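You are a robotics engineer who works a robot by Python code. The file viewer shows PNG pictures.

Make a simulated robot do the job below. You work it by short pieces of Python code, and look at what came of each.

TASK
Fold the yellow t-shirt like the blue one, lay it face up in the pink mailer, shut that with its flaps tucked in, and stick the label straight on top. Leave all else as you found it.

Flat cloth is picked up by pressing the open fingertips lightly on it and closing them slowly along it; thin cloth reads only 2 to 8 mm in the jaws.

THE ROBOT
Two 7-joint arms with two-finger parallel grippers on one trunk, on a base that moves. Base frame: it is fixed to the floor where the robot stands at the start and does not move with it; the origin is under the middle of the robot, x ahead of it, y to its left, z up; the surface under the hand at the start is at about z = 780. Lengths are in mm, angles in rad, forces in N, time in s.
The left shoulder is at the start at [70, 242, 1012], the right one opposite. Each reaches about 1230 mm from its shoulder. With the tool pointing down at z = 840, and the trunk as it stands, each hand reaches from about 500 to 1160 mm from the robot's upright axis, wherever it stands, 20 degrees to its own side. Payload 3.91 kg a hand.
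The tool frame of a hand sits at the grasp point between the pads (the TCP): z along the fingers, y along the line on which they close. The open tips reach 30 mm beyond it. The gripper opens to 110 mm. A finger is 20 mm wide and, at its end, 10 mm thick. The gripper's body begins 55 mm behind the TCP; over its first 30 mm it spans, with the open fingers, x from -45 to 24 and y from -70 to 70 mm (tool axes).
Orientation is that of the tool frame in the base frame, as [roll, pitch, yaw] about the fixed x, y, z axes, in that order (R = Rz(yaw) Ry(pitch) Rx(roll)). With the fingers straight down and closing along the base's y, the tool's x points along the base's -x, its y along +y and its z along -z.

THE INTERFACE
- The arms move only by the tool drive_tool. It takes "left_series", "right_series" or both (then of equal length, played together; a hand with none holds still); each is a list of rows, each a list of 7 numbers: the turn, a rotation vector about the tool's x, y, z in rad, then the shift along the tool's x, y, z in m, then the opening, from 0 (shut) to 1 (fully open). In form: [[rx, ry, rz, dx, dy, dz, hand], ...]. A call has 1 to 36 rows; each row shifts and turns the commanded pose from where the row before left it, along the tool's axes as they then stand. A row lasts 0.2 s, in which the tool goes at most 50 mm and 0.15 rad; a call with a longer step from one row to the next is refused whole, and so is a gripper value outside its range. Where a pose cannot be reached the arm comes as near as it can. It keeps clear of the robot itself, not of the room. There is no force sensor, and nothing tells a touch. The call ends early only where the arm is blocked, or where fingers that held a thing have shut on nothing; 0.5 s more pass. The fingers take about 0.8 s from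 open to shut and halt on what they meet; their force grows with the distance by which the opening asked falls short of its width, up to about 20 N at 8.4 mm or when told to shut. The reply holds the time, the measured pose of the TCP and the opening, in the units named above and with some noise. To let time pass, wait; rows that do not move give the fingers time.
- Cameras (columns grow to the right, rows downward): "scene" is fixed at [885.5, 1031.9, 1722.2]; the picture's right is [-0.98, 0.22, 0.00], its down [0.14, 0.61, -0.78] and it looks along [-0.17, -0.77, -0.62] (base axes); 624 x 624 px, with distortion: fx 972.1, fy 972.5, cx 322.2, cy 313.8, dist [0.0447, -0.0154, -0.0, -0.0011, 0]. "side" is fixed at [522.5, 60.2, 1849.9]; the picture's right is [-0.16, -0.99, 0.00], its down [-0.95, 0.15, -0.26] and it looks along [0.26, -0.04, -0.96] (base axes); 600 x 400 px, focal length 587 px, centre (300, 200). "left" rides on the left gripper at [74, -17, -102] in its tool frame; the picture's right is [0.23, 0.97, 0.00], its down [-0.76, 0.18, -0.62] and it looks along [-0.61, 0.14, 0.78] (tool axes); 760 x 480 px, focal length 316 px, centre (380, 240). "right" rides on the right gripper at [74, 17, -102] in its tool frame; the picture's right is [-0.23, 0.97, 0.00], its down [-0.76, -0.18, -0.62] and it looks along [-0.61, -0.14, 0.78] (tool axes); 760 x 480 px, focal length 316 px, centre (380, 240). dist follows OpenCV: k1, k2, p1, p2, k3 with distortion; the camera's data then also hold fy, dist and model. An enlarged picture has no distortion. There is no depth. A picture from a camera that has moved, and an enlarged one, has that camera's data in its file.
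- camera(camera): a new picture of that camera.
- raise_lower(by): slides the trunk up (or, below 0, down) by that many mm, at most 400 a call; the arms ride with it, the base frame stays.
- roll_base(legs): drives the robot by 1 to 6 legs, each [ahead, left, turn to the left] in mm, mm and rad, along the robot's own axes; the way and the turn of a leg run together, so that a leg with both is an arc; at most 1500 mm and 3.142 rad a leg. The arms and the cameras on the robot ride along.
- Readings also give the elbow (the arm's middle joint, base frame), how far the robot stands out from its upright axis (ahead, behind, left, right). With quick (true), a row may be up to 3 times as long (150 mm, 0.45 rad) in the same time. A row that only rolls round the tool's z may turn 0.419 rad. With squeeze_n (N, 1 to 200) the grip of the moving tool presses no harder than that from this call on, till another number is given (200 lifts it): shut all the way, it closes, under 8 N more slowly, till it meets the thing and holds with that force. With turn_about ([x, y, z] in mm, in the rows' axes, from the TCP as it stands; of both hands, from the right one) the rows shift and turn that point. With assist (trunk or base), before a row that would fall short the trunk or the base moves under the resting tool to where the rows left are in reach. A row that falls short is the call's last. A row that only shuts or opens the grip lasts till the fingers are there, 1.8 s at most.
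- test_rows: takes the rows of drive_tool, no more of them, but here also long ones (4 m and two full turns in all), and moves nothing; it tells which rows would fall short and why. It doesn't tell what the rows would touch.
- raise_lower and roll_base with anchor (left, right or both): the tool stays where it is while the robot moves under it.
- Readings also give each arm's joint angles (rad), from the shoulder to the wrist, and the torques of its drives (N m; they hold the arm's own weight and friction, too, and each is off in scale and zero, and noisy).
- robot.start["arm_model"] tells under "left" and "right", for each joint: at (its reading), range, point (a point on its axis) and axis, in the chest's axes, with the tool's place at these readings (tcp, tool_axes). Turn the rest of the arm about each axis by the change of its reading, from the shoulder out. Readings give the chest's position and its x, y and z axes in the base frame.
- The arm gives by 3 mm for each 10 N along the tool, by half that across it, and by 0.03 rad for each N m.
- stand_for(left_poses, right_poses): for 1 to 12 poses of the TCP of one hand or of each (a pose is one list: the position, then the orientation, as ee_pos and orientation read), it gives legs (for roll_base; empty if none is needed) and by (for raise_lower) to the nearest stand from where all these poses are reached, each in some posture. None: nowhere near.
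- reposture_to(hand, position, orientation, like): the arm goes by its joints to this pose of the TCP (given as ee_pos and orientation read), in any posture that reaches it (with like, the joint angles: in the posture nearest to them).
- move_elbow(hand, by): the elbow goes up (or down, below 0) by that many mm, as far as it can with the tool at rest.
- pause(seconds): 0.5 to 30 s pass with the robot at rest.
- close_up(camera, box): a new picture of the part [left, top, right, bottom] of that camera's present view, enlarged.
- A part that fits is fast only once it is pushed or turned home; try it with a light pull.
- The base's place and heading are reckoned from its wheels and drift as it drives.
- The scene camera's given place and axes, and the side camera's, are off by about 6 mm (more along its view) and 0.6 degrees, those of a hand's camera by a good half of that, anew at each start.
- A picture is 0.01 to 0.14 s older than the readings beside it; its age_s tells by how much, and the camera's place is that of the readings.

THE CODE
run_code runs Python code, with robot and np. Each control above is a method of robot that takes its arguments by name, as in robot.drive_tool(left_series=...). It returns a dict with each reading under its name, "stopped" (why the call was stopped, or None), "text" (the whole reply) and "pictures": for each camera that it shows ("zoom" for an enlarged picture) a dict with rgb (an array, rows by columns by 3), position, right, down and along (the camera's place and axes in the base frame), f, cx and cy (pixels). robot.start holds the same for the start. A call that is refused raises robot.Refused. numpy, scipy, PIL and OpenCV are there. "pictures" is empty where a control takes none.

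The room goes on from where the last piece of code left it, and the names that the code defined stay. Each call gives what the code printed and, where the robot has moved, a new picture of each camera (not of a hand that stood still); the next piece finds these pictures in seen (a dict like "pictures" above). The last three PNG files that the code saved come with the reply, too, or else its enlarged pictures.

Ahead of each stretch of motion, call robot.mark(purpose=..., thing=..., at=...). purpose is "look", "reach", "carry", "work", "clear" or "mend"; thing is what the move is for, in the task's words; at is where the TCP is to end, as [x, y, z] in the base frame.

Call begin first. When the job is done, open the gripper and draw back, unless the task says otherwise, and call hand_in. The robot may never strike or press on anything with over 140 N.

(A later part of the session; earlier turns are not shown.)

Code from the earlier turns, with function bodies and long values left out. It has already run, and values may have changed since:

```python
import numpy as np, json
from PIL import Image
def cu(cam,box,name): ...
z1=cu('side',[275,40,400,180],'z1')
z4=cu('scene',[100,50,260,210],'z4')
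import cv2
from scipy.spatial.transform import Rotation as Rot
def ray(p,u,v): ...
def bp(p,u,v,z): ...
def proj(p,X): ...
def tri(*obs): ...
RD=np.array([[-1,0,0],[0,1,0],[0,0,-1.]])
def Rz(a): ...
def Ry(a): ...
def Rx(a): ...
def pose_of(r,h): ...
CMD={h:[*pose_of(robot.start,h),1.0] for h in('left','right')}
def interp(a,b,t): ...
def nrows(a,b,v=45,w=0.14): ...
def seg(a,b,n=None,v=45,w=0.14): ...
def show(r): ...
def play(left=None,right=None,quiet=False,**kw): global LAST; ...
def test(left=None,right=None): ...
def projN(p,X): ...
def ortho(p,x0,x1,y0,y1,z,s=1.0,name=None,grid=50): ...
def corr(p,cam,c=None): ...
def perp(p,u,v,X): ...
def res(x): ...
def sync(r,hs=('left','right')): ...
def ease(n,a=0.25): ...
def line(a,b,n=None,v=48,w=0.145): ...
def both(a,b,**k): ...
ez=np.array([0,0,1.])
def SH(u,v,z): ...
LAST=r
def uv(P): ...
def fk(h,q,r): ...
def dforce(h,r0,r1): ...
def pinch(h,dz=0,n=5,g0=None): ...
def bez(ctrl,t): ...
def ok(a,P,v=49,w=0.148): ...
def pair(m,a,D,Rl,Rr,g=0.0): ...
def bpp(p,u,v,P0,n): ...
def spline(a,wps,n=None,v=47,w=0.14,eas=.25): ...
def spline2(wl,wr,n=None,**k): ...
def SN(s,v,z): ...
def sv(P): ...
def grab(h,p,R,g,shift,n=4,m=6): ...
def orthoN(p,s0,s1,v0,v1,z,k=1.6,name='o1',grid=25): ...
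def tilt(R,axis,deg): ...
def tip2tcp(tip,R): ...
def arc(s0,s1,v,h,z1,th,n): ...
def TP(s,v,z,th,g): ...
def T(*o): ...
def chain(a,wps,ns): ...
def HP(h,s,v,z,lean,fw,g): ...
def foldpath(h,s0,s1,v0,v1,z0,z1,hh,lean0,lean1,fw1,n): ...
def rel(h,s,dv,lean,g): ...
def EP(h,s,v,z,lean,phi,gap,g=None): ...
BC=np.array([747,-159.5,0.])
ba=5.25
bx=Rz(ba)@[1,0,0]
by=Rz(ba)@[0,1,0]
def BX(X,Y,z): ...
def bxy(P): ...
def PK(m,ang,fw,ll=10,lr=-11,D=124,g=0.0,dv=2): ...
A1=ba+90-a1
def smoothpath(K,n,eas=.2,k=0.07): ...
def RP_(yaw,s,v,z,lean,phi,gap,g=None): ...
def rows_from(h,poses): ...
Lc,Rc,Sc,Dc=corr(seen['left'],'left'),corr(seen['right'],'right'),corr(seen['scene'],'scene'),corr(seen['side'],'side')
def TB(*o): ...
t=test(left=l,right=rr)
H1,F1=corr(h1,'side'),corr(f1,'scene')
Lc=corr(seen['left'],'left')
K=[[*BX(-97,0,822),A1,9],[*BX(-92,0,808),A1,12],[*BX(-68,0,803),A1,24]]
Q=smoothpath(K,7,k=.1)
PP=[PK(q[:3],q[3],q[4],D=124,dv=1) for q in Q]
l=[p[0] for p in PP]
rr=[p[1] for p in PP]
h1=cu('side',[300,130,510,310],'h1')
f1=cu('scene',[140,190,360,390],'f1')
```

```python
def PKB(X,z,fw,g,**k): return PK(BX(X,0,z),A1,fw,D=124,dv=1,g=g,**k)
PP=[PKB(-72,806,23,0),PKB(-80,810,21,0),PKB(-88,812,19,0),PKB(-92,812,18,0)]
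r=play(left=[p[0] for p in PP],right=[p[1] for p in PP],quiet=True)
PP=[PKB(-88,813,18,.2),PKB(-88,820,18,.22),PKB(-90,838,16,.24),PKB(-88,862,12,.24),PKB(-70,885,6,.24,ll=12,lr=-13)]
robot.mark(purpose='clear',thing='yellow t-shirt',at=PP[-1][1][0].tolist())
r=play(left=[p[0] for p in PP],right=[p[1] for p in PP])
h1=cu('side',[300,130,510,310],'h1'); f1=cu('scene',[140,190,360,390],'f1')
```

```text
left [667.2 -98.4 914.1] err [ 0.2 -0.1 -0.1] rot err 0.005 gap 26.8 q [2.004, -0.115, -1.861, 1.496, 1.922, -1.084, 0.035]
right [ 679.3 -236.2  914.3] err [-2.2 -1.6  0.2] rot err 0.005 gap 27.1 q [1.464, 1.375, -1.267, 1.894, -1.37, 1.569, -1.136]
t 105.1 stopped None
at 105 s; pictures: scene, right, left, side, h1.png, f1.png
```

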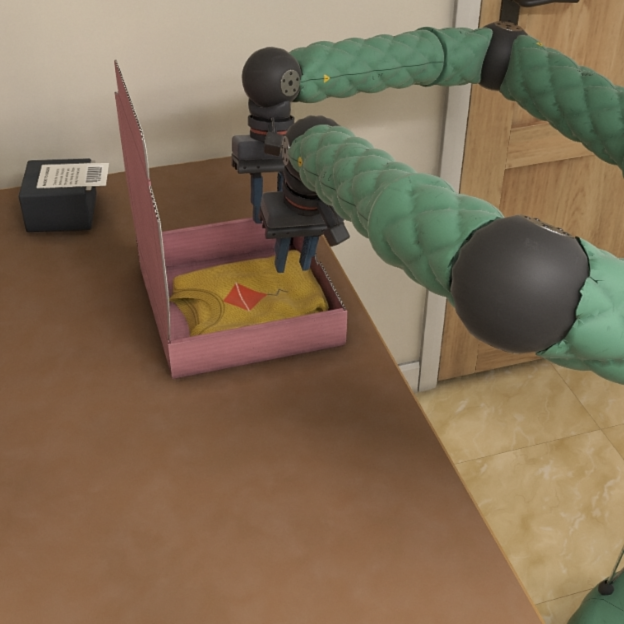

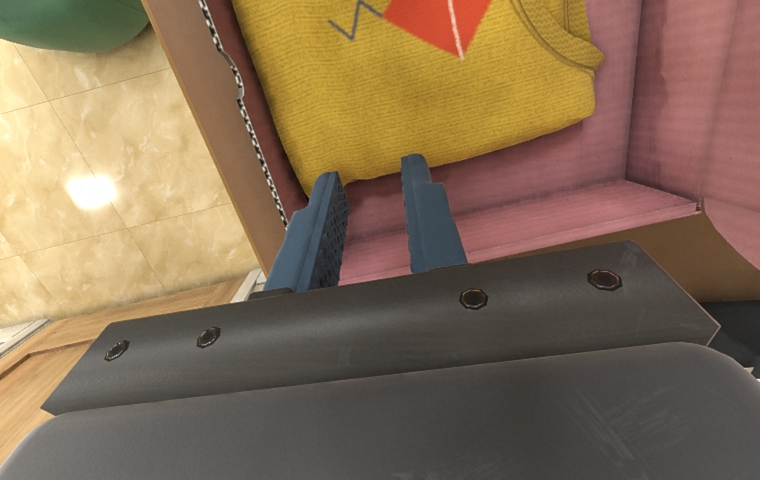

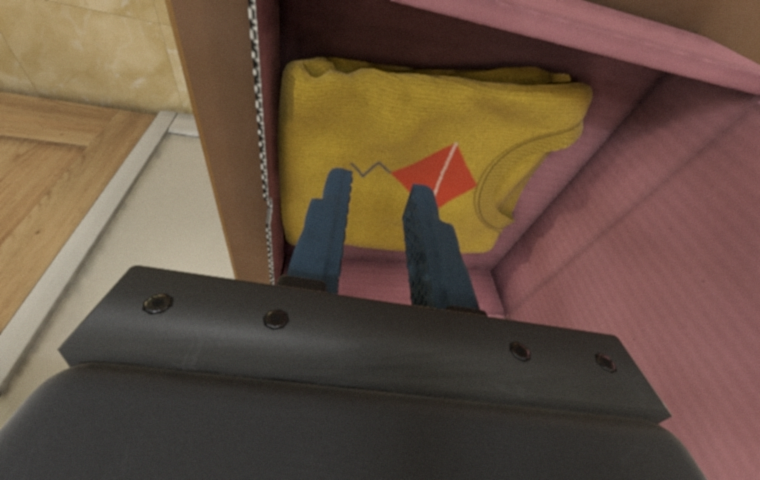

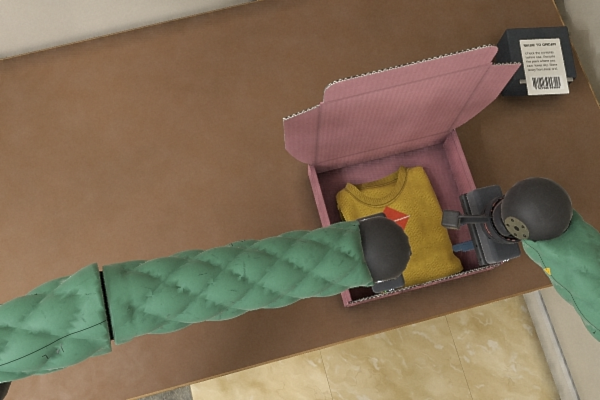

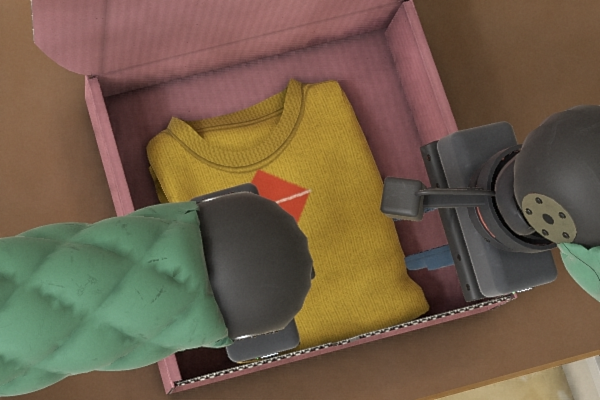

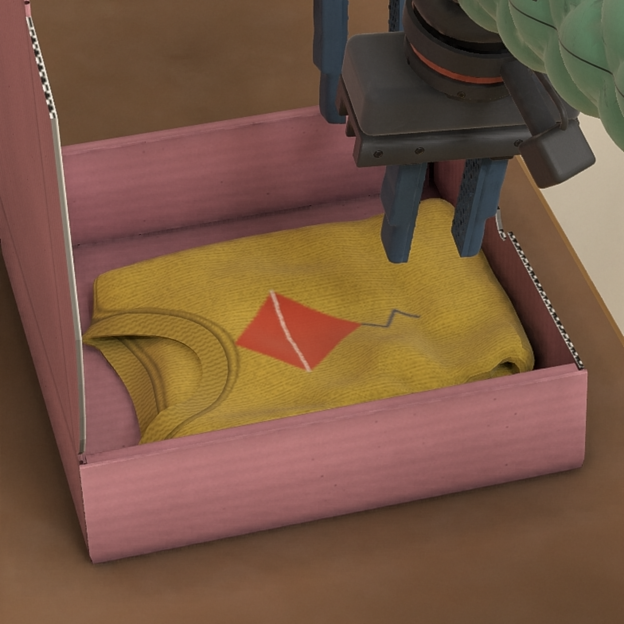

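```python
H1,F1=corr(h1,'side'),corr(f1,'scene'); Lc,Rc=corr(seen['left'],'left'),corr(seen['right'],'right')
def orthoB(p,X0,X1,Y0,Y1,z,k=2.4,name='o1',grid=20):
    Xs=np.arange(X1,X0,-1/k); Ys=np.arange(Y1,Y0,-1/k); Yg,Xg=np.meshgrid(Ys,Xs)
    P=BC+Xg[...,None]*bx+Yg[...,None]*by+ez*z
    u,v=projN(p,P); im=cv2.remap(np.ascontiguousarray(p['rgb']),u.astype(np.float32),v.astype(np.float32),cv2.INTER_CUBIC); ov=im.copy()
    xs=range(int(np.ceil(X0/grid))*grid,X1,grid); ys=range(int(np.ceil(Y0/grid))*grid,Y1,grid)
    for s in xs: cv2.line(ov,(0,int((X1-s)*k)),(im.shape[1],int((X1-s)*k)),(255,255,255),1)
    for v in ys: cv2.line(ov,(int((Y1-v)*k),0),(int((Y1-v)*k),im.shape[0]),(255,255,255),1)
    im=cv2.addWeighted(im,.78,ov,.22,0)
    for s in xs: cv2.putText(im,str(s),(2,int((X1-s)*k)-2),0,.38,(255,255,255),1)
    for v in ys: cv2.putText(im,str(v),(int((Y1-v)*k)+2,12),0,.38,(255,255,255),1)
    if name: Image.fromarray(im).save(name+'.png')
    return im
orthoB(H1,-160,160,-170,170,803,2.4,'o1'); orthoB(Lc,-160,160,-170,170,803,2.4,'o2'); orthoB(F1,-160,160,-170,170,803,2.4,'o3')
print('collar R',TB((H1,294,80),(F1,83,341)),'crease R',TB((H1,427,307),(F1,445,200),(Rc,305,190)),'crease L',TB((Lc,284,68),(F1,533,360)))
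print('kite',TB((F1,272,291),(H1,312,190),(Rc,462,59)),'FL',TB((F1,587,370),(H1,167,392)),'BL',TB((F1,80,464),(H1,85,77)))
```

```text
collar R (array([100.2, -42. , 783.4]), [0.5, 0.5]) crease R (array([-119.5,  -78.8,  809.7]), [3.1, 1.1, 2.6]) crease L (array([-124. ,   75.4,  806.4]), [1.2, 1.2])
kite (array([ -3.1, -21.3, 809.7]), [0.4, 1.0, 0.7]) FL (array([-131.4,  141.7,  847.9]), [1.9, 1.9]) BL (array([128.5, 138. , 847.4]), [0.9, 0.9])
at 105 s; pictures: o1.png, o2.png, o3.png
```

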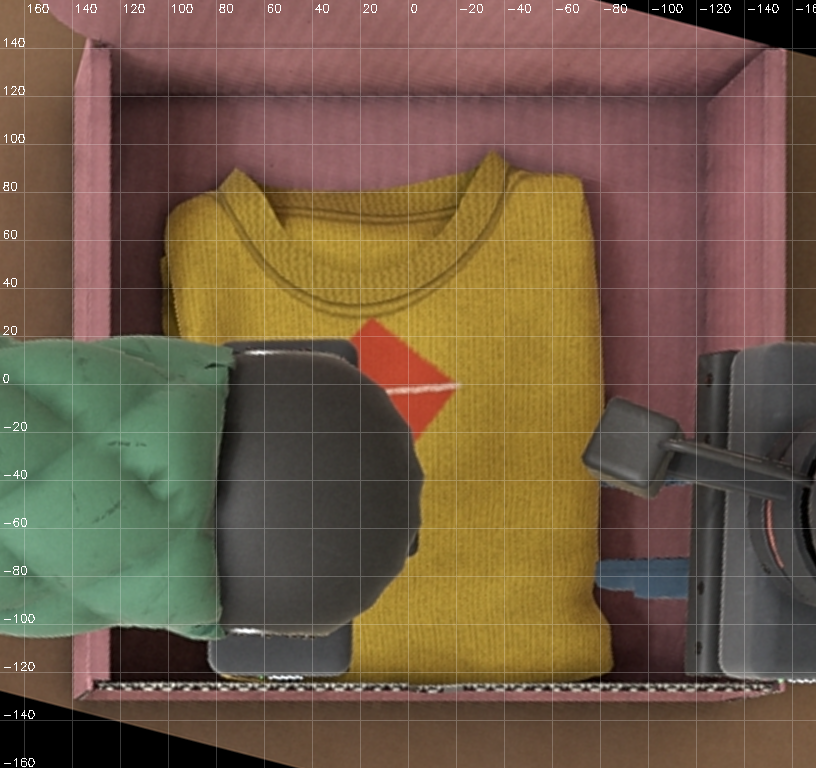

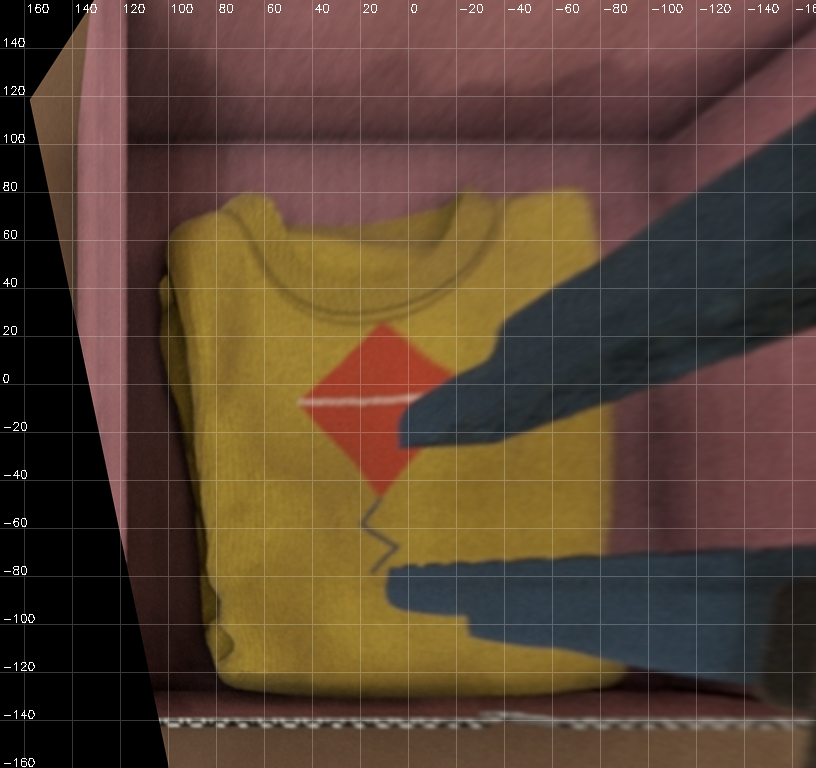

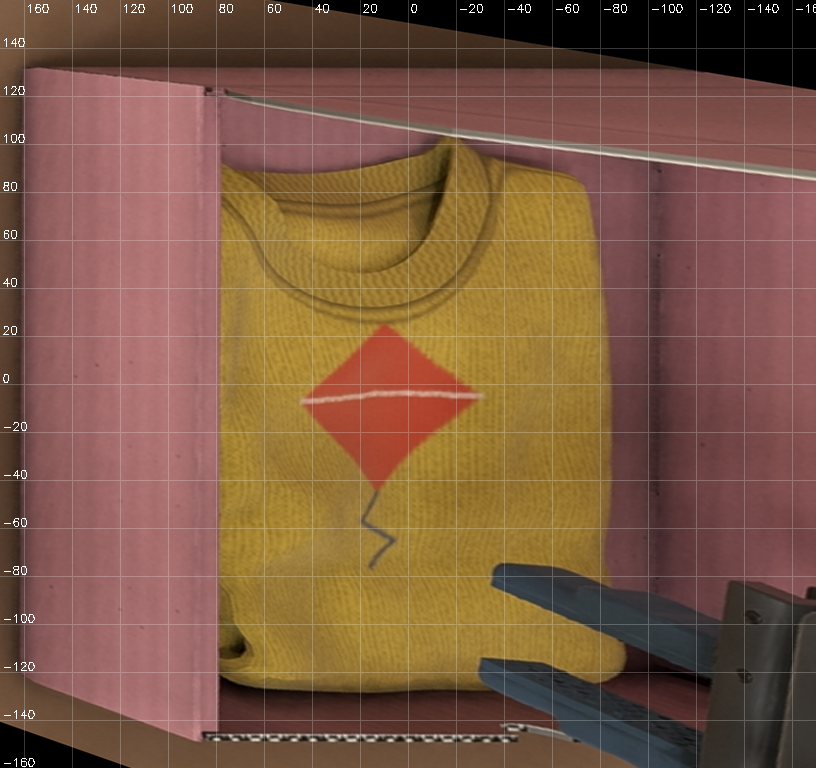

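```python
CMD['right'][0]=CMD['right'][0]+np.array([-2.2,-1.6,0.3])
RY=Rz(ba-90)@RD     # fingers down, closing along the box's X, camera towards +Y
def BP(X,Y,z,lean=0,fw=0,g=0.,R0=None):
    R=tilt(tilt(RY if R0 is None else R0,-bx,lean),-by,fw)   # lean>0: wrist to +Y, fw>0: wrist to the robot
    return (tip2tcp(BX(X,Y,z),R),R,g)
print(Rot.from_matrix(BP(0,0,0,12,6)[1].T@CMD['left'][1]).magnitude())
l=spline(CMD['left'],[BP(-66,126,880,6,0,.24),BP(-64,132,846,4,0,.24)],n=7)
rr=spline(CMD['right'],[BP(-2,4,850,-8,0,0),BP(0,8,793,-6,0,0)],n=len(l))
n0=max(len(l),len(rr)); l+=[l[-1]]*(n0-len(l))
sl=[BP(16*t,8-7*t,793,-6,0,0) for t in(.2,.5,.8,1)]+[BP(16,1,812,-6,0,.1),BP(16,-4,850,-6,0,.2)]
t=test(left=l+[l[-1]]*len(sl),right=rr+sl)
if 'every row' in t['text']:
    robot.mark(purpose='carry',thing='yellow t-shirt',at=sl[3][0].tolist())
    r0=LAST; r=play(left=l,right=rr); print(dforce('left',r0,r),dforce('right',r0,r))
    r=play(right=sl)
    h1=cu('side',[300,130,510,310],'h1'); f1=cu('scene',[140,190,360,390],'f1')
```

```text
2.643120818696549e-16
every row is in reach
left [671.  -31.7 876.4] err [0.  0.1 0.5] rot err 0.005 gap 26.6 q [1.967, -0.049, -1.895, 1.539, 1.991, -1.187, -0.03]
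right [ 746.1 -154.3  824.1] err [-0.5  0.4  1.3] rot err 0.006 gap 0.0 q [1.403, 1.154, -1.339, 1.817, -1.539, 1.597, -1.002]
t 107.0 stopped None
[1.  0.4 0.4] [ 1.5 -0.4 -6.5]
left [671.  -31.6 876.4] err [0.  0.2 0.5] rot err 0.005 gap 26.6 q [1.967, -0.049, -1.897, 1.539, 1.991, -1.187, -0.028]
right [ 763.5 -165.8  880.4] err [-0.1 -0.7  0.6] rot err 0.007 gap 22.0 q [1.477, 1.131, -1.325, 1.754, -1.494, 1.674, -1.03]
t 108.7 stopped None
at 109 s; pictures: scene, right, left, side, h1.png, f1.png
```

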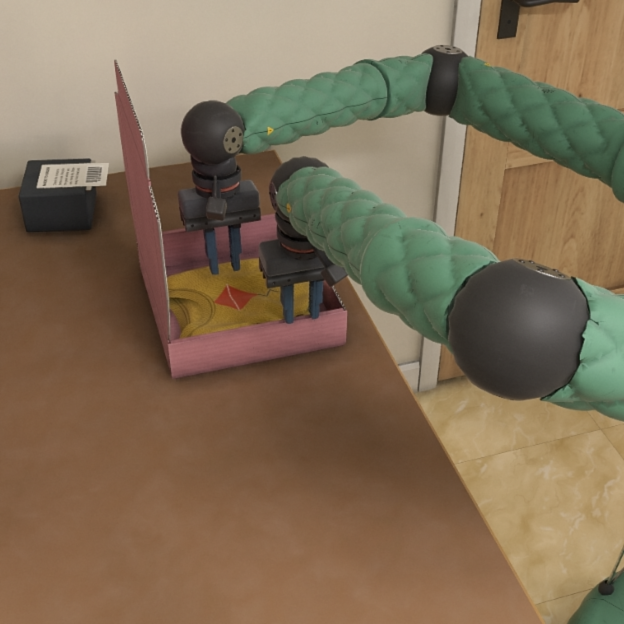

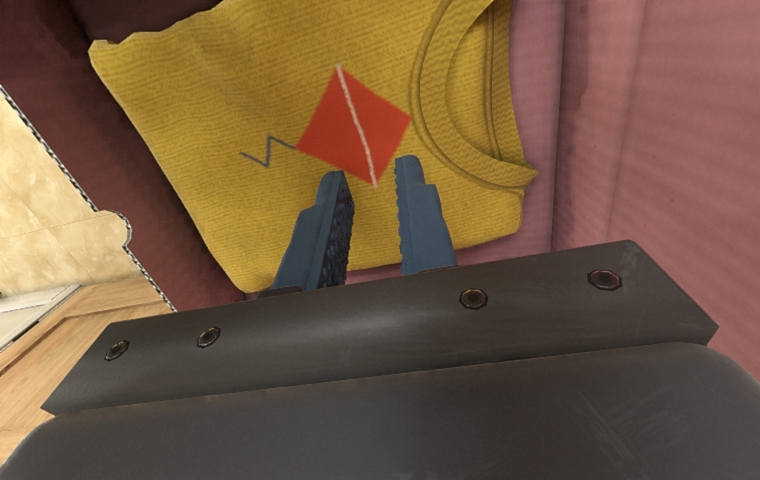

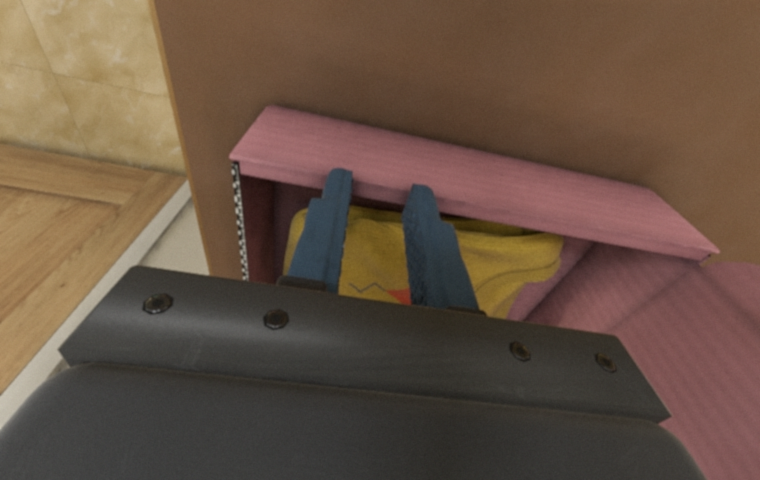

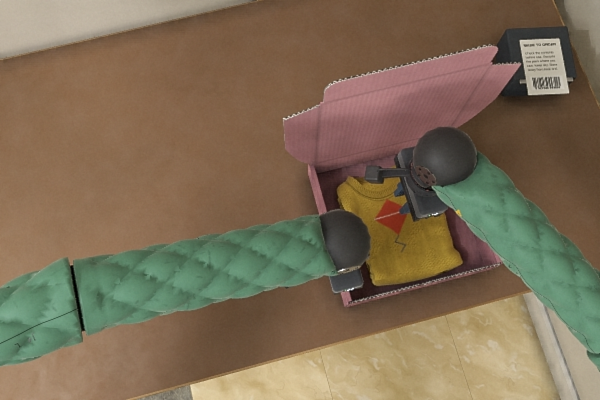

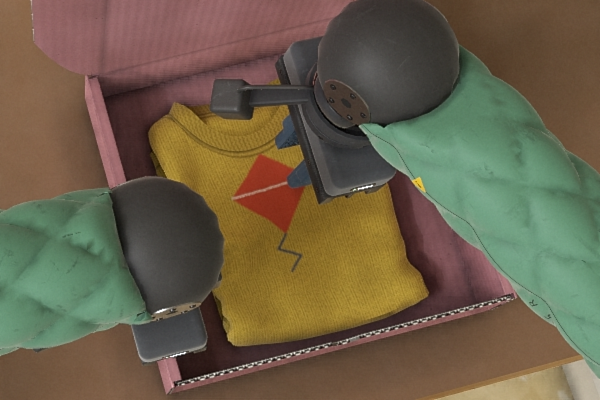

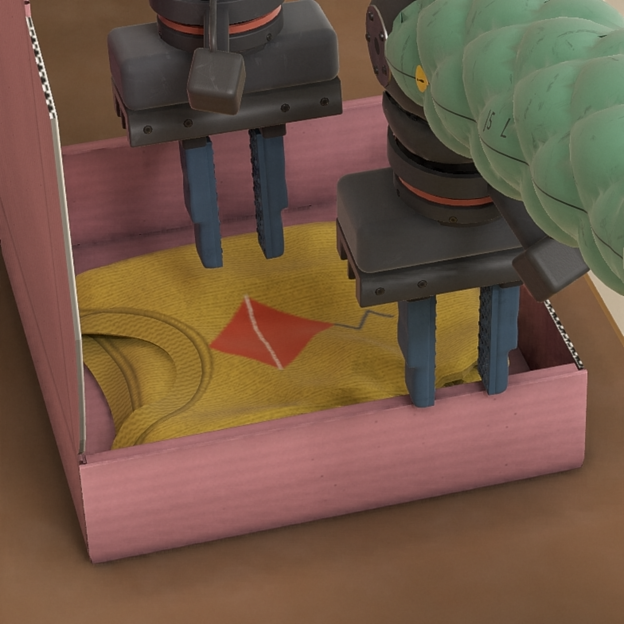

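```python
k1=cu('side',[270,30,530,205],'k1'); K1=corr(k1,'side')
k2=cu('scene',[90,50,230,210],'k2'); K2=corr(k2,'scene')
Lc=corr(seen['left'],'left')
print('FL',TB((Lc,229,157),(corr(f1,'scene'),587,370),(corr(h1,'side'),167,392)),'BL',TB((Lc,718,251),(corr(f1,'scene'),80,464),(corr(h1,'side'),85,77)))
def orthoLid(p,X,k=2.4,name='o1'):
    zs=np.arange(1170,820,-1/k); Ys=np.arange(200,-200,-1/k); Yg,Zg=np.meshgrid(Ys,zs)
    P=BC+X*bx+Yg[...,None]*by+Zg[...,None]*ez
    u,v=projN(p,P); im=cv2.remap(np.ascontiguousarray(p['rgb']),u.astype(np.float32),v.astype(np.float32),cv2.INTER_CUBIC); ov=im.copy()
    for s in range(820,1170,20): cv2.line(ov,(0,int((1170-s)*k)),(im.shape[1],int((1170-s)*k)),(255,255,255),1)
    for v in range(-200,200,20): cv2.line(ov,(int((200-v)*k),0),(int((200-v)*k),im.shape[0]),(255,255,255),1)
    im=cv2.addWeighted(im,.8,ov,.2,0)
    for s in range(820,1170,20): cv2.putText(im,str(s),(2,int((1170-s)*k)-2),0,.38,(255,255,255),1)
    for v in range(-200,200,20): cv2.putText(im,str(v),(int((200-v)*k)+2,12),0,.38,(255,255,255),1)
    Image.fromarray(im).save(name+'.png')
orthoLid(K1,126)
```

```text
FL (array([-131.3,  140.7,  849. ]), [2.4, 1.9, 2.7]) BL (array([128.4, 136.2, 844.5]), [1.6, 1.6, 1.9])
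at 109 s; pictures: k1.png, k2.png, o1.png
```

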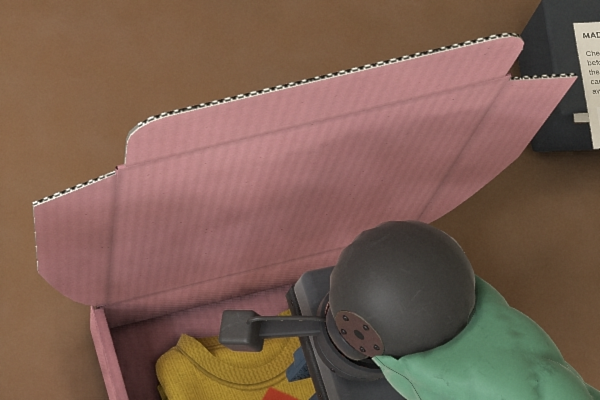

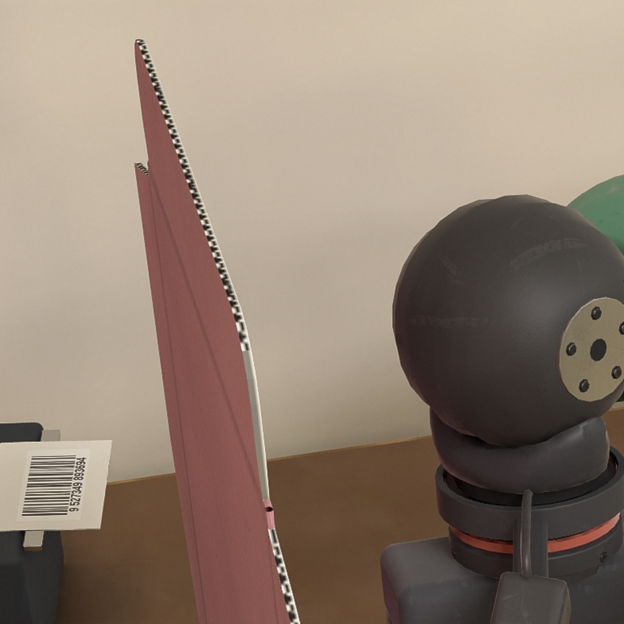

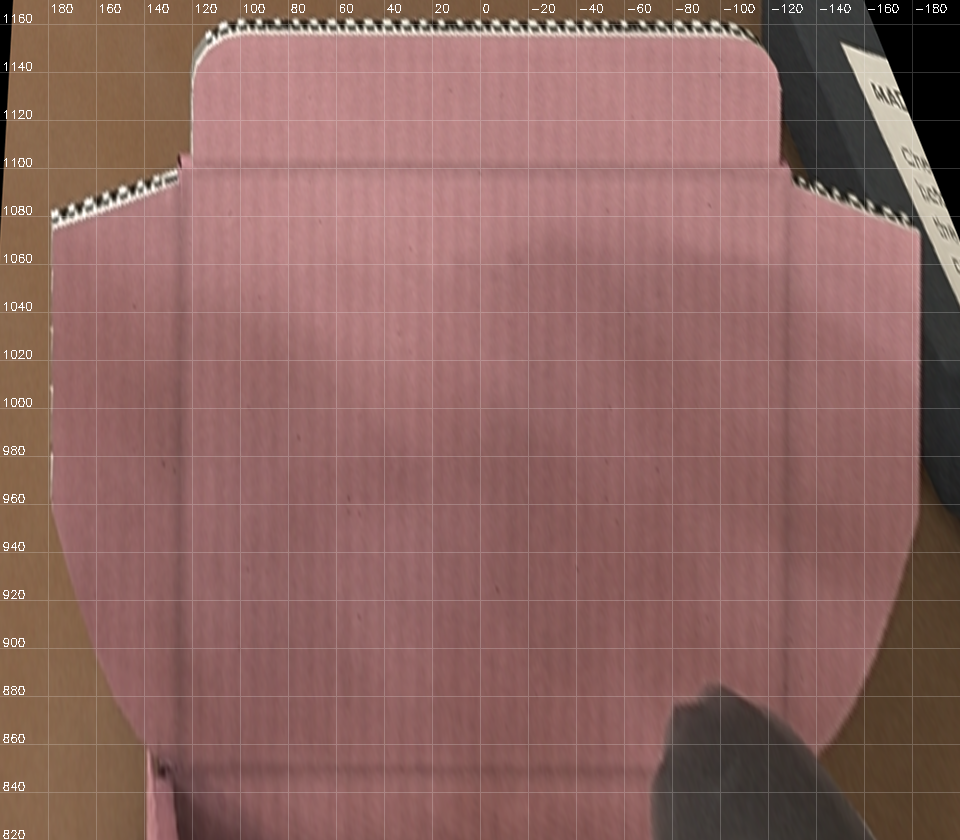

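```python
BC=BC-1.0*bx-1.3*by; ba=5.0; bx=Rz(ba)@[1,0,0]; by=Rz(ba)@[0,1,0]; RY=Rz(ba-90)@RD
def FF(al,rad,g,Y=-25,lean=-8,Xc=128,zc=1099):
    a=np.radians(al); return BP(Xc-rad*np.sin(a),Y,zc+rad*np.cos(a),lean,al,g)
wr=[BP(45,-15,1090,-8,0,.27),BP(98,-25,1178,-8,0,.27),FF(0,80,.27),FF(0,26,.27)]
rr=spline(CMD['right'],wr)
fold=[FF(a,26,.06) for a in range(15,136,15)]
print(len(rr),np.array([bxy(p[0]+30*p[1][:,2]) for p in rr]))
t=test(right=rr+fold)
if 'every row' in t['text']:
    robot.mark(purpose='reach',thing='mailer front flap',at=rr[-1][0].tolist())
    r=play(right=rr); print(r['right_elbow'])
    k2=cu('scene',[70,0,220,150],'k2')
```

```text
11 [[  18.9   -3.5  866.5]
 [  22.5   -5.1  897.1]
 [  28.    -7.5  944.1]
 [  33.5   -9.9  991.2]
 [  39.1  -12.3 1038.2]
 [  48.9  -15.1 1081.4]
 [  66.6  -19.  1124.6]
 [  94.   -22.7 1157. ]
 [ 118.2  -24.9 1162.5]
 [ 128.   -25.  1142.2]
 [ 128.   -25.  1125. ]]
every row is in reach
left [671.1 -32.1 876.4] err [ 0.1 -0.3  0.5] rot err 0.005 gap 26.8 q [1.969, -0.049, -1.895, 1.541, 1.99, -1.187, -0.026]
right [ 875.9 -180.5 1155. ] err [-0.3 -1.7  0.3] rot err 0.006 gap 28.0 q [2.042, 0.848, -1.682, 1.215, -1.225, 1.85, -1.227]
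t 111.4 stopped None
[416.0, -345.0, 1184.0]
at 111 s; pictures: scene, right, side, k2.png
```

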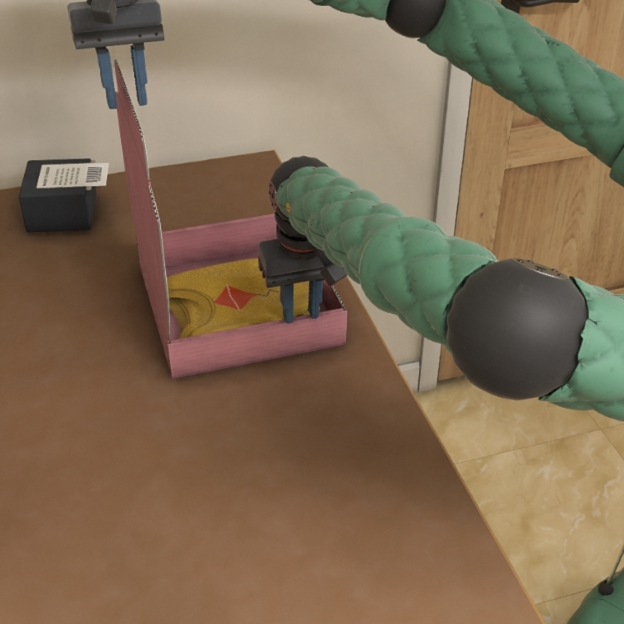

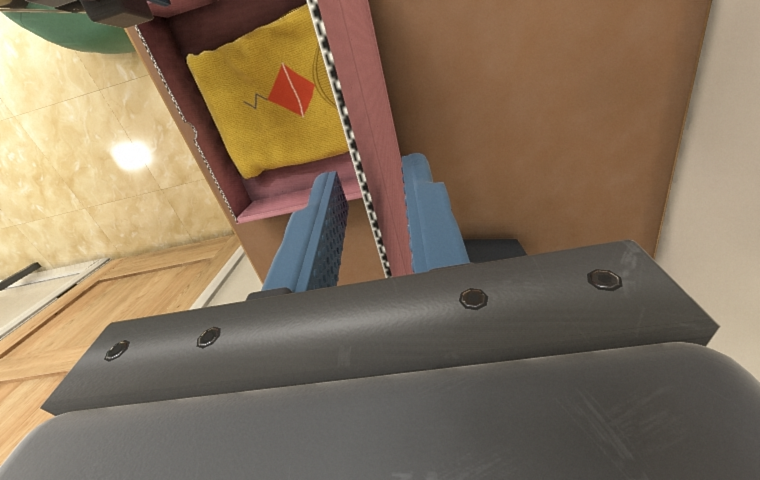

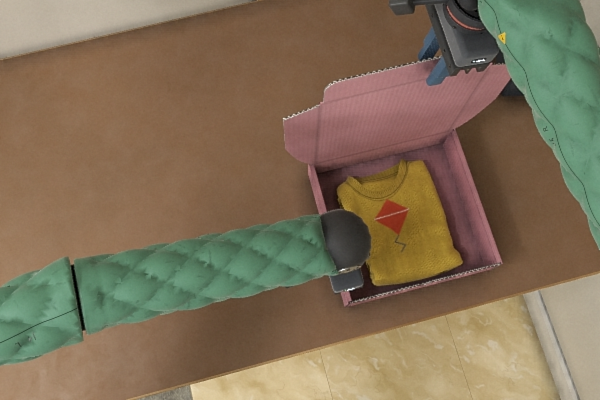

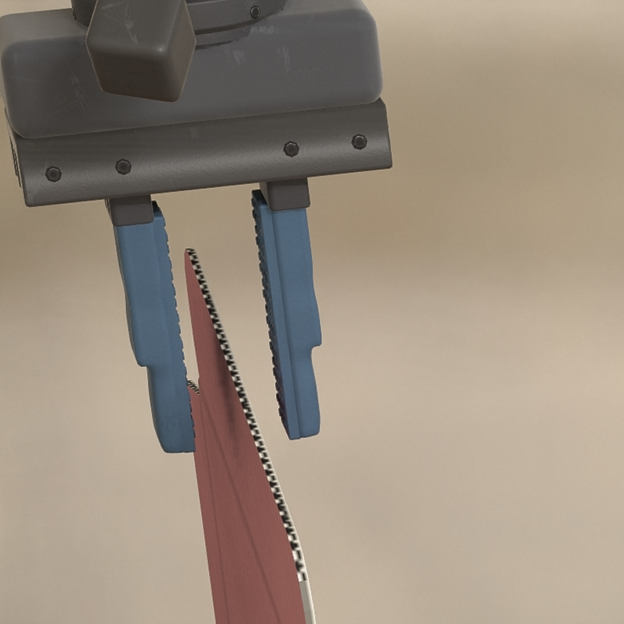

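```python
r0=LAST
rr=[FF(0,26,.16),FF(1,26,.055)]+[FF(1+129*t,26,.055) for t in ease(20,.15)]
print(ok(CMD['right'],rr))
robot.mark(purpose='work',thing='mailer front flap',at=rr[-1][0].tolist())
r=play(right=rr); print(r['right_elbow'],r['right_joint torques'])
k2=cu('scene',[80,30,300,250],'k2')
```

```text
True
STOPPED t: 115.3
left_ee_pos: [671.1, -31.6, 876.4]
left_orientation: [-3.142, 0.073, 1.658]
left_finger_gap: 26.9
left_joint angles: [1.967, -0.047, -1.895, 1.538, 1.991, -1.189, -0.031]
left_joint torques: [35.94, 4.67, 14.66, -7.54, -0.02, 0.26, 0.56]
left_elbow: [570.0, 461.0, 1208.0]
right_ee_pos: [822.6, -185.0, 1119.9]
right_orientation: [1.906, -0.044, 1.787]
right_finger_gap: 6.8
right_joint angles: [1.909, 1.326, -1.607, 1.943, -2.016, 0.696, -0.881]
right_joint torques: [19.94, -6.76, 18.2, -3.75, -0.22, -0.21, -0.15]
right_elbow: [228.0, -480.0, 1066.0]
right joints allow a turn about the tool's z of: [4.014, -2.094]
trunk travel left (down, up): [-456.0, 484.0]
robot x, y, heading: [0.9, 276.0, 0.002]
stands out: [860.0, 270.0, 310.0, 850.0]
chest position: [7.4, 273.2, 1010.9]
chest axes: [[1.0, 0.0023, -0.0084], [-0.0022, 1.0, 0.0049], [0.0084, -0.0049, 1.0]]
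stopped in row 14 (right hand): the held thing left the tool; the commanded pose is now the measured one
left [671.1 -31.6 876.4] err [0.1 0.2 0.5] rot err 0.005 gap 26.9 q [1.967, -0.047, -1.895, 1.538, 1.991, -1.189, -0.031]
right [ 822.6 -185.  1119.9] err [-11.1  -2.5  56.7] rot err 1.036 gap 6.8 q [1.909, 1.326, -1.607, 1.943, -2.016, 0.696, -0.881]
t 115.3 stopped stopped in row 14 (right hand): the held thing left the tool; the commanded pose is now the measured one
[228.0, -480.0, 1066.0] [19.94, -6.76, 18.2, -3.75, -0.22, -0.21, -0.15]
at 115 s; pictures: scene, right, side, k2.png
```

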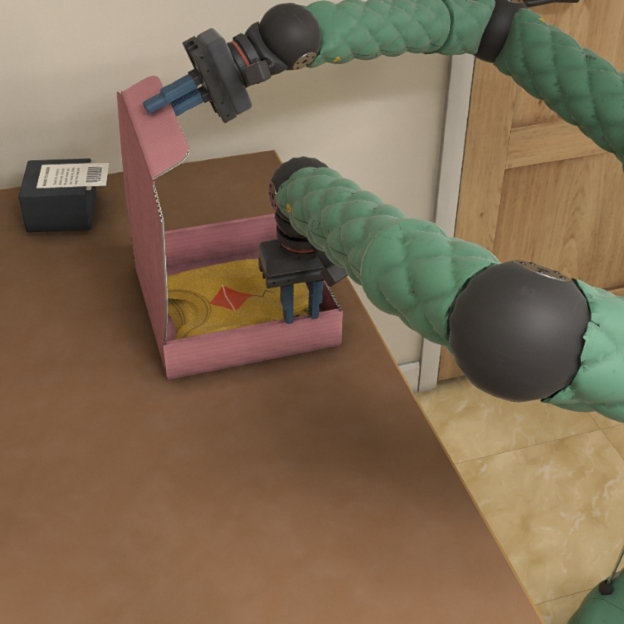

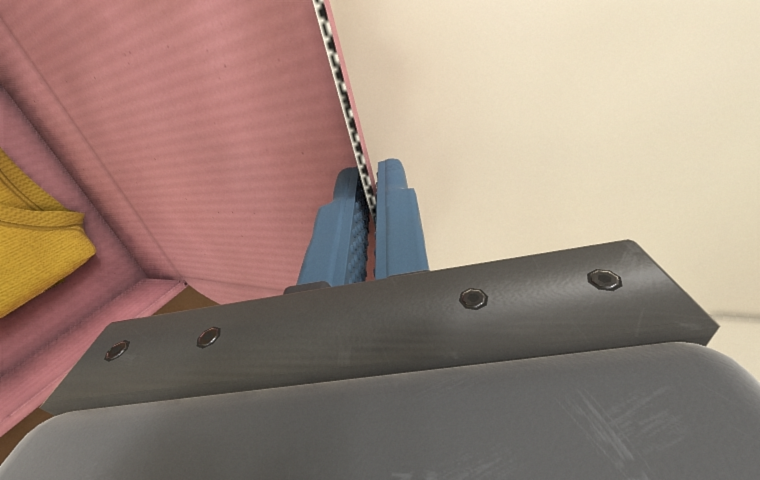

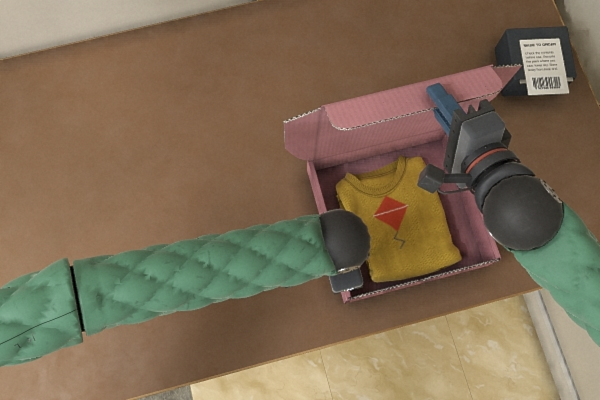

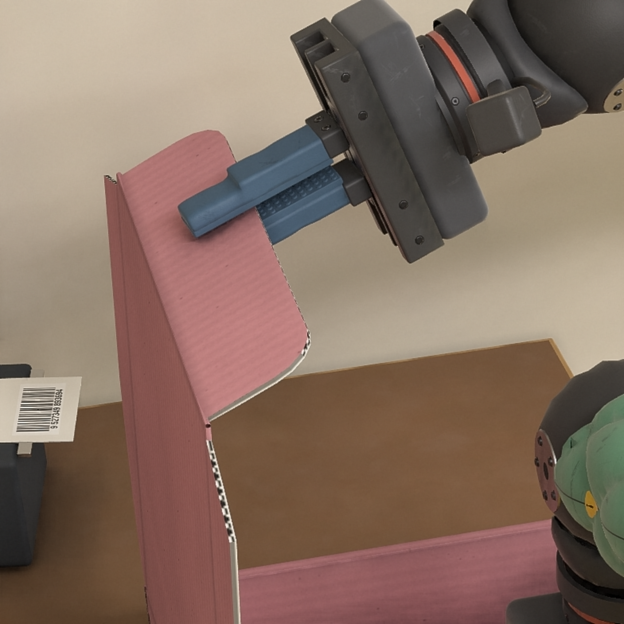

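```python
sync(LAST,('right',))
_play=play
def play(left=None,right=None,quiet=False,**kw):
    r=_play(left=left,right=right,quiet=quiet,**kw)
    if r['stopped']: sync(r,[h for h,s in(('left',left),('right',right)) if s])
    return r
k1=cu('side',[270,40,530,320],'k1'); K1=corr(k1,'side'); K2=corr(k2,'scene')
k3=cu('side',[275,85,385,185],'k3'); K3=corr(k3,'side')
f1=cu('scene',[140,190,360,390],'f1'); F1=corr(f1,'scene')
p,R=pose_of(LAST,'right'); print('tip',bxy(p+30*R[:,2]),'dir',100*np.array([R[:,2]@bx,R[:,2]@by,R[2,2]]))
```

```text
tip [ 102.1  -26.6 1110. ] dir [ 93.5  13.6 -32.9]
at 115 s; pictures: k1.png, k3.png, f1.png
```

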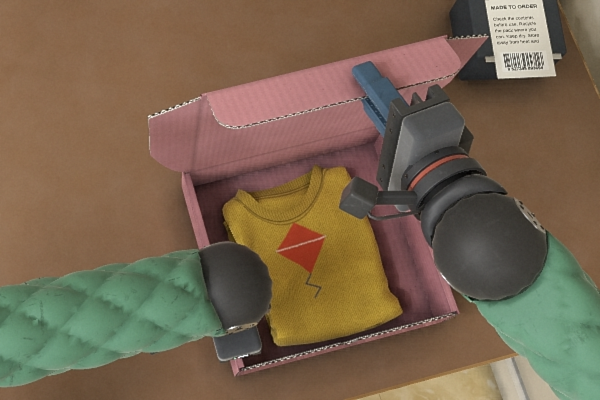

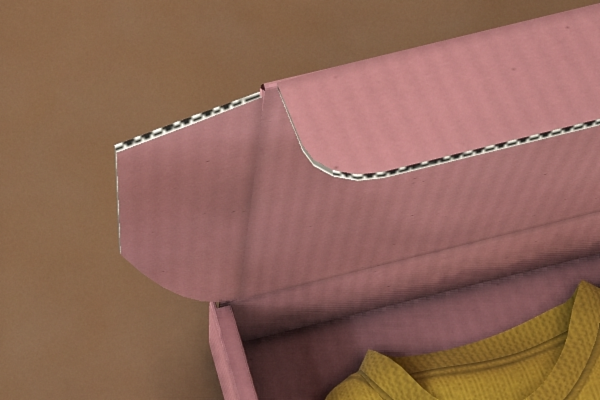

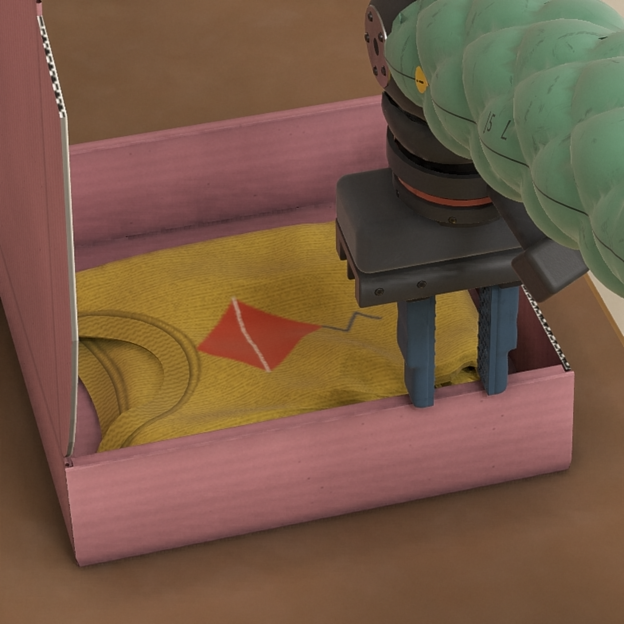

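```python
print('lidL',TB((K3,264,85),(K2,208,424)),'lidR',TB((K1,446,36),(K2,119,175)))
print('BL',TB((K3,210,303),(F1,66,467)),'FL',TB((K1,232,376),(F1,574,372)))
XcL=TB((K3,264,85),(K2,208,424))[0]; XcR=TB((K1,446,36),(K2,119,175))[0]
Xc=float((XcL[0]+XcR[0])/2); print(Xc)
al0=70.5
rad0=26.0
pl=BP(-64,132,843.5,4,0,.24)
r0=LAST
r=play(left=[pl,pl],right=[(CMD['right'][0],CMD['right'][1],0.0)]*2,squeeze_n=8); print(dforce('left',r0,r))
```

```text
lidL (array([ 122.9,  126.1, 1099.2]), [0.3, 0.3]) lidR (array([ 124.2, -126.4, 1098.6]), [0.3, 0.3])
BL (array([136.1, 139.4, 847.1]), [0.5, 0.5]) FL (array([-124. ,  145.3,  850.2]), [2.9, 2.9])
123.5374343224838
left [671.4 -32.5 876.3] err [0.7 0.4 2.9] rot err 0.002 gap 26.9 q [1.965, -0.049, -1.895, 1.536, 1.991, -1.189, -0.03]
right [ 823.8 -185.7 1117.4] err [ 1.2 -0.7 -2.5] rot err 0.009 gap 2.8 q [1.909, 1.325, -1.611, 1.941, -2.007, 0.702, -0.888]
t 116.0 stopped None
[ 0.9 -1.5  3.1]
at 116 s; pictures: scene, right, side
```

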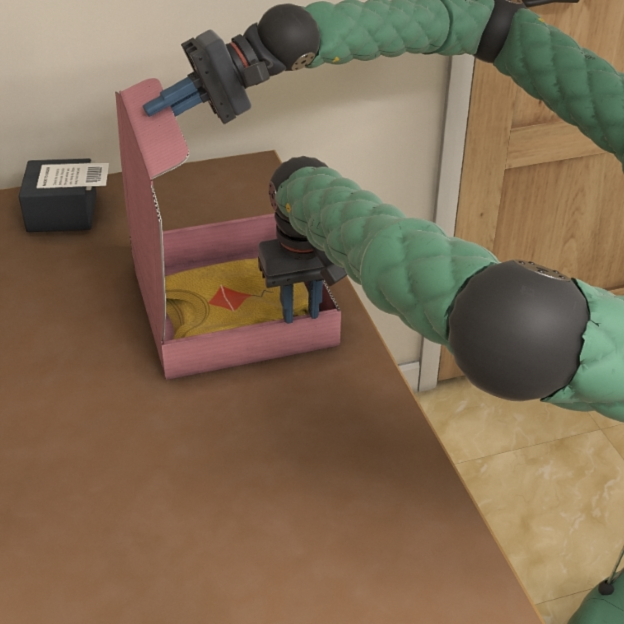

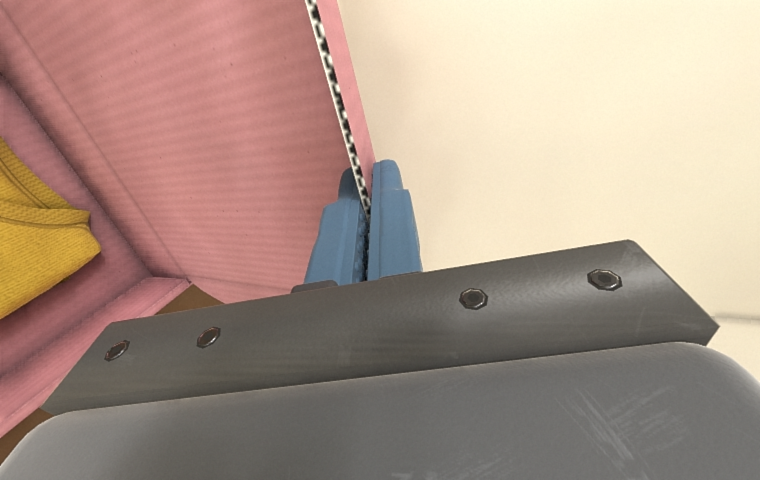

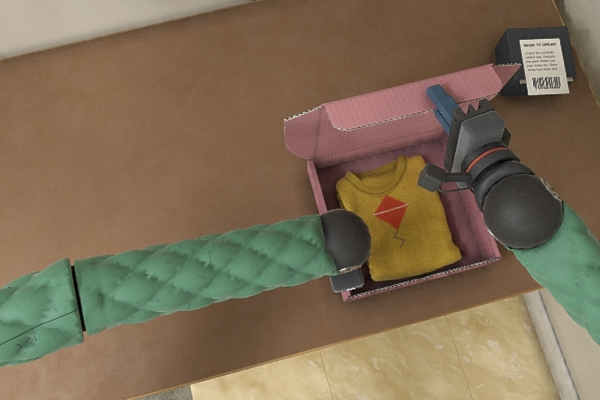

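```python
sync(LAST,('right',))
def about(pose,P,axis,deg,g=None):
    Q=Rot.from_rotvec(np.array(axis)/np.linalg.norm(axis)*np.radians(deg)).as_matrix()
    return (Q@(pose[0]-P)+P,Q@pose[1],pose[2] if g is None else g)
p0=tuple(CMD['right']); piv=BX(127,0,1099)
rr=[about(p0,piv,-by,62*t) for t in ease(11,.2)]
print(ok(CMD['right'],rr))
t=test(right=rr)
if 'every row' in t['text']:
    r=play(right=rr); print(r['right_elbow'],r['right_joint torques'])
    k2=cu('scene',[80,30,300,250],'k2')
    p,R=pose_of(LAST,'right'); print('tip',bxy(p+30*R[:,2]),'dir',100*np.array([R[:,2]@bx,R[:,2]@by,R[2,2]]))
```

```text
True
every row is in reach
STOPPED t: 120.0
left_ee_pos: [671.5, -32.6, 876.5]
left_orientation: [3.138, 0.073, 1.658]
left_finger_gap: 26.8
left_joint angles: [1.967, -0.052, -1.895, 1.534, 1.99, -1.189, -0.03]
left_joint torques: [35.51, 5.42, 14.8, -7.4, -0.03, 0.31, 0.49]
left_elbow: [569.0, 459.0, 1208.0]
right_ee_pos: [830.2, -187.3, 1064.8]
right_orientation: [0.885, 0.087, 1.756]
right_finger_gap: 2.9
right_joint angles: [0.459, 0.674, 0.0, 1.904, -2.876, 0.017, -1.138]
right_joint torques: [29.86, 24.08, 13.39, 7.5, -0.4, -1.07, -0.28]
right_elbow: [291.0, -301.0, 649.0]
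right joints allow a turn about the tool's z of: [6.283, -1.745]
trunk travel left (down, up): [-457.0, 483.0]
robot x, y, heading: [0.8, 276.1, 0.002]
stands out: [860.0, 270.0, 310.0, 670.0]
chest position: [7.1, 274.0, 1010.3]
chest axes: [[1.0, 0.0026, -0.0081], [-0.0026, 1.0, 0.0042], [0.0081, -0.0041, 1.0]]
stopped in row 11 (right hand): the arm was blocked; the commanded pose is now the measured one
left [671.5 -32.6 876.5] err [0.8 0.3 3.1] rot err 0.005 gap 26.8 q [1.967, -0.052, -1.895, 1.534, 1.99, -1.189, -0.03]
right [ 830.2 -187.3 1064.8] err [-4.8 -2.6  2.9] rot err 0.045 gap 2.9 q [0.459, 0.674, 0.0, 1.904, -2.876, 0.017, -1.138]
t 120.0 stopped stopped in row 11 (right hand): the arm was blocked; the commanded pose is now the measured one
[291.0, -301.0, 649.0] [29.86, 24.08, 13.39, 7.5, -0.4, -1.07, -0.28]
tip [ 104.4  -29.7 1083.7] dir [76.5 13.  63.1]
at 120 s; pictures: scene, right, side, k2.png
```

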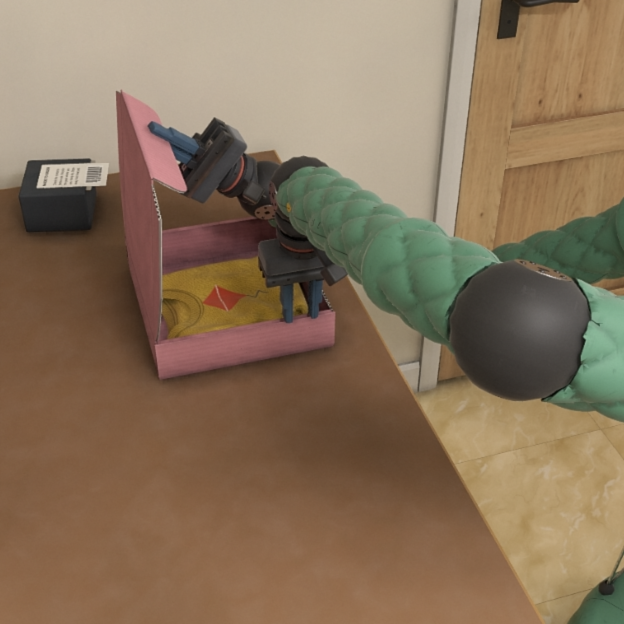

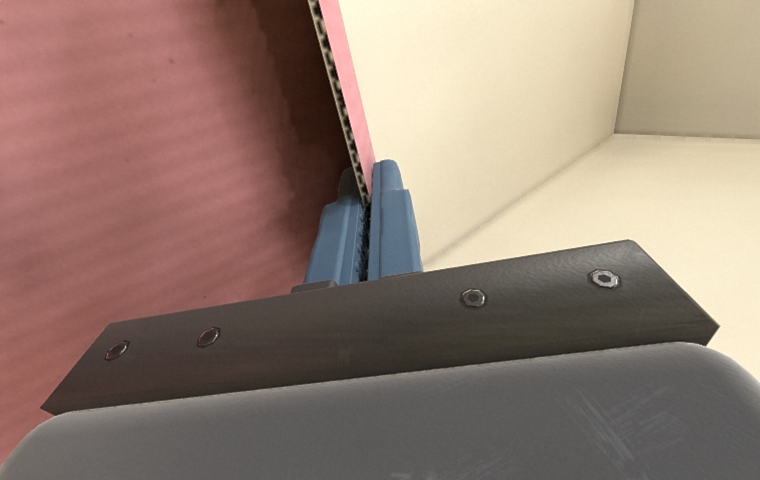

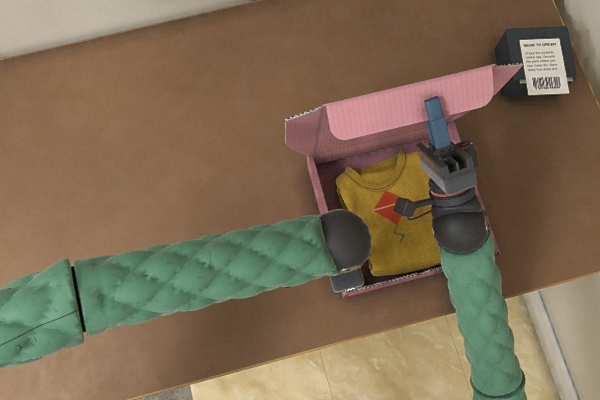

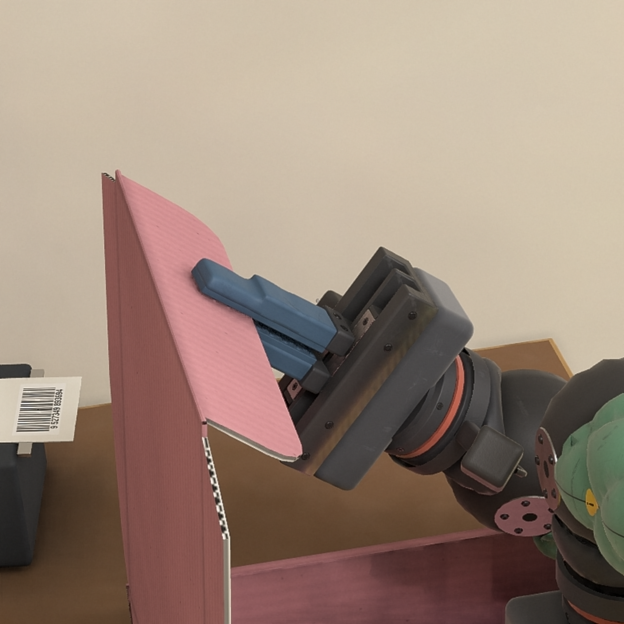

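```python
tcp,Rt,pts,J=fk('right',LAST['right_joint angles'],LAST)
E,Wr=pts[3]+[7,0,-6],pts[5]+[7,0,-6]; print(E,Wr,bxy(Wr))
def segdist(a,b,c,d):
    t=np.linspace(0,1,200)[:,None]; P=a+(b-a)*t; Q=c+(d-c)*t
    D=np.linalg.norm(P[:,None]-Q[None],axis=2); i=np.unravel_index(D.argmin(),D.shape); return round(D.min(),1),P[i[0]]
print('table edge',segdist(E,Wr,np.array([548,0,780.]),np.array([600,-500,780.])),'front wall',segdist(E,Wr,BX(-113,-140,846),BX(-113,140,846)))
k1=cu('side',[400,200,600,400],'k1'); f1=cu('scene',[140,140,380,390],'f1')
```

```text
[ 298.1 -305.   639. ] [ 687.4 -225.8  943.4] [-64.2 -59.6 943.4]
table edge (np.float64(59.2), array([ 538.7, -256. ,  827.1])) front wall (np.float64(47.3), array([ 611.1, -241.3,  883.7]))
at 120 s; pictures: k1.png, f1.png
```

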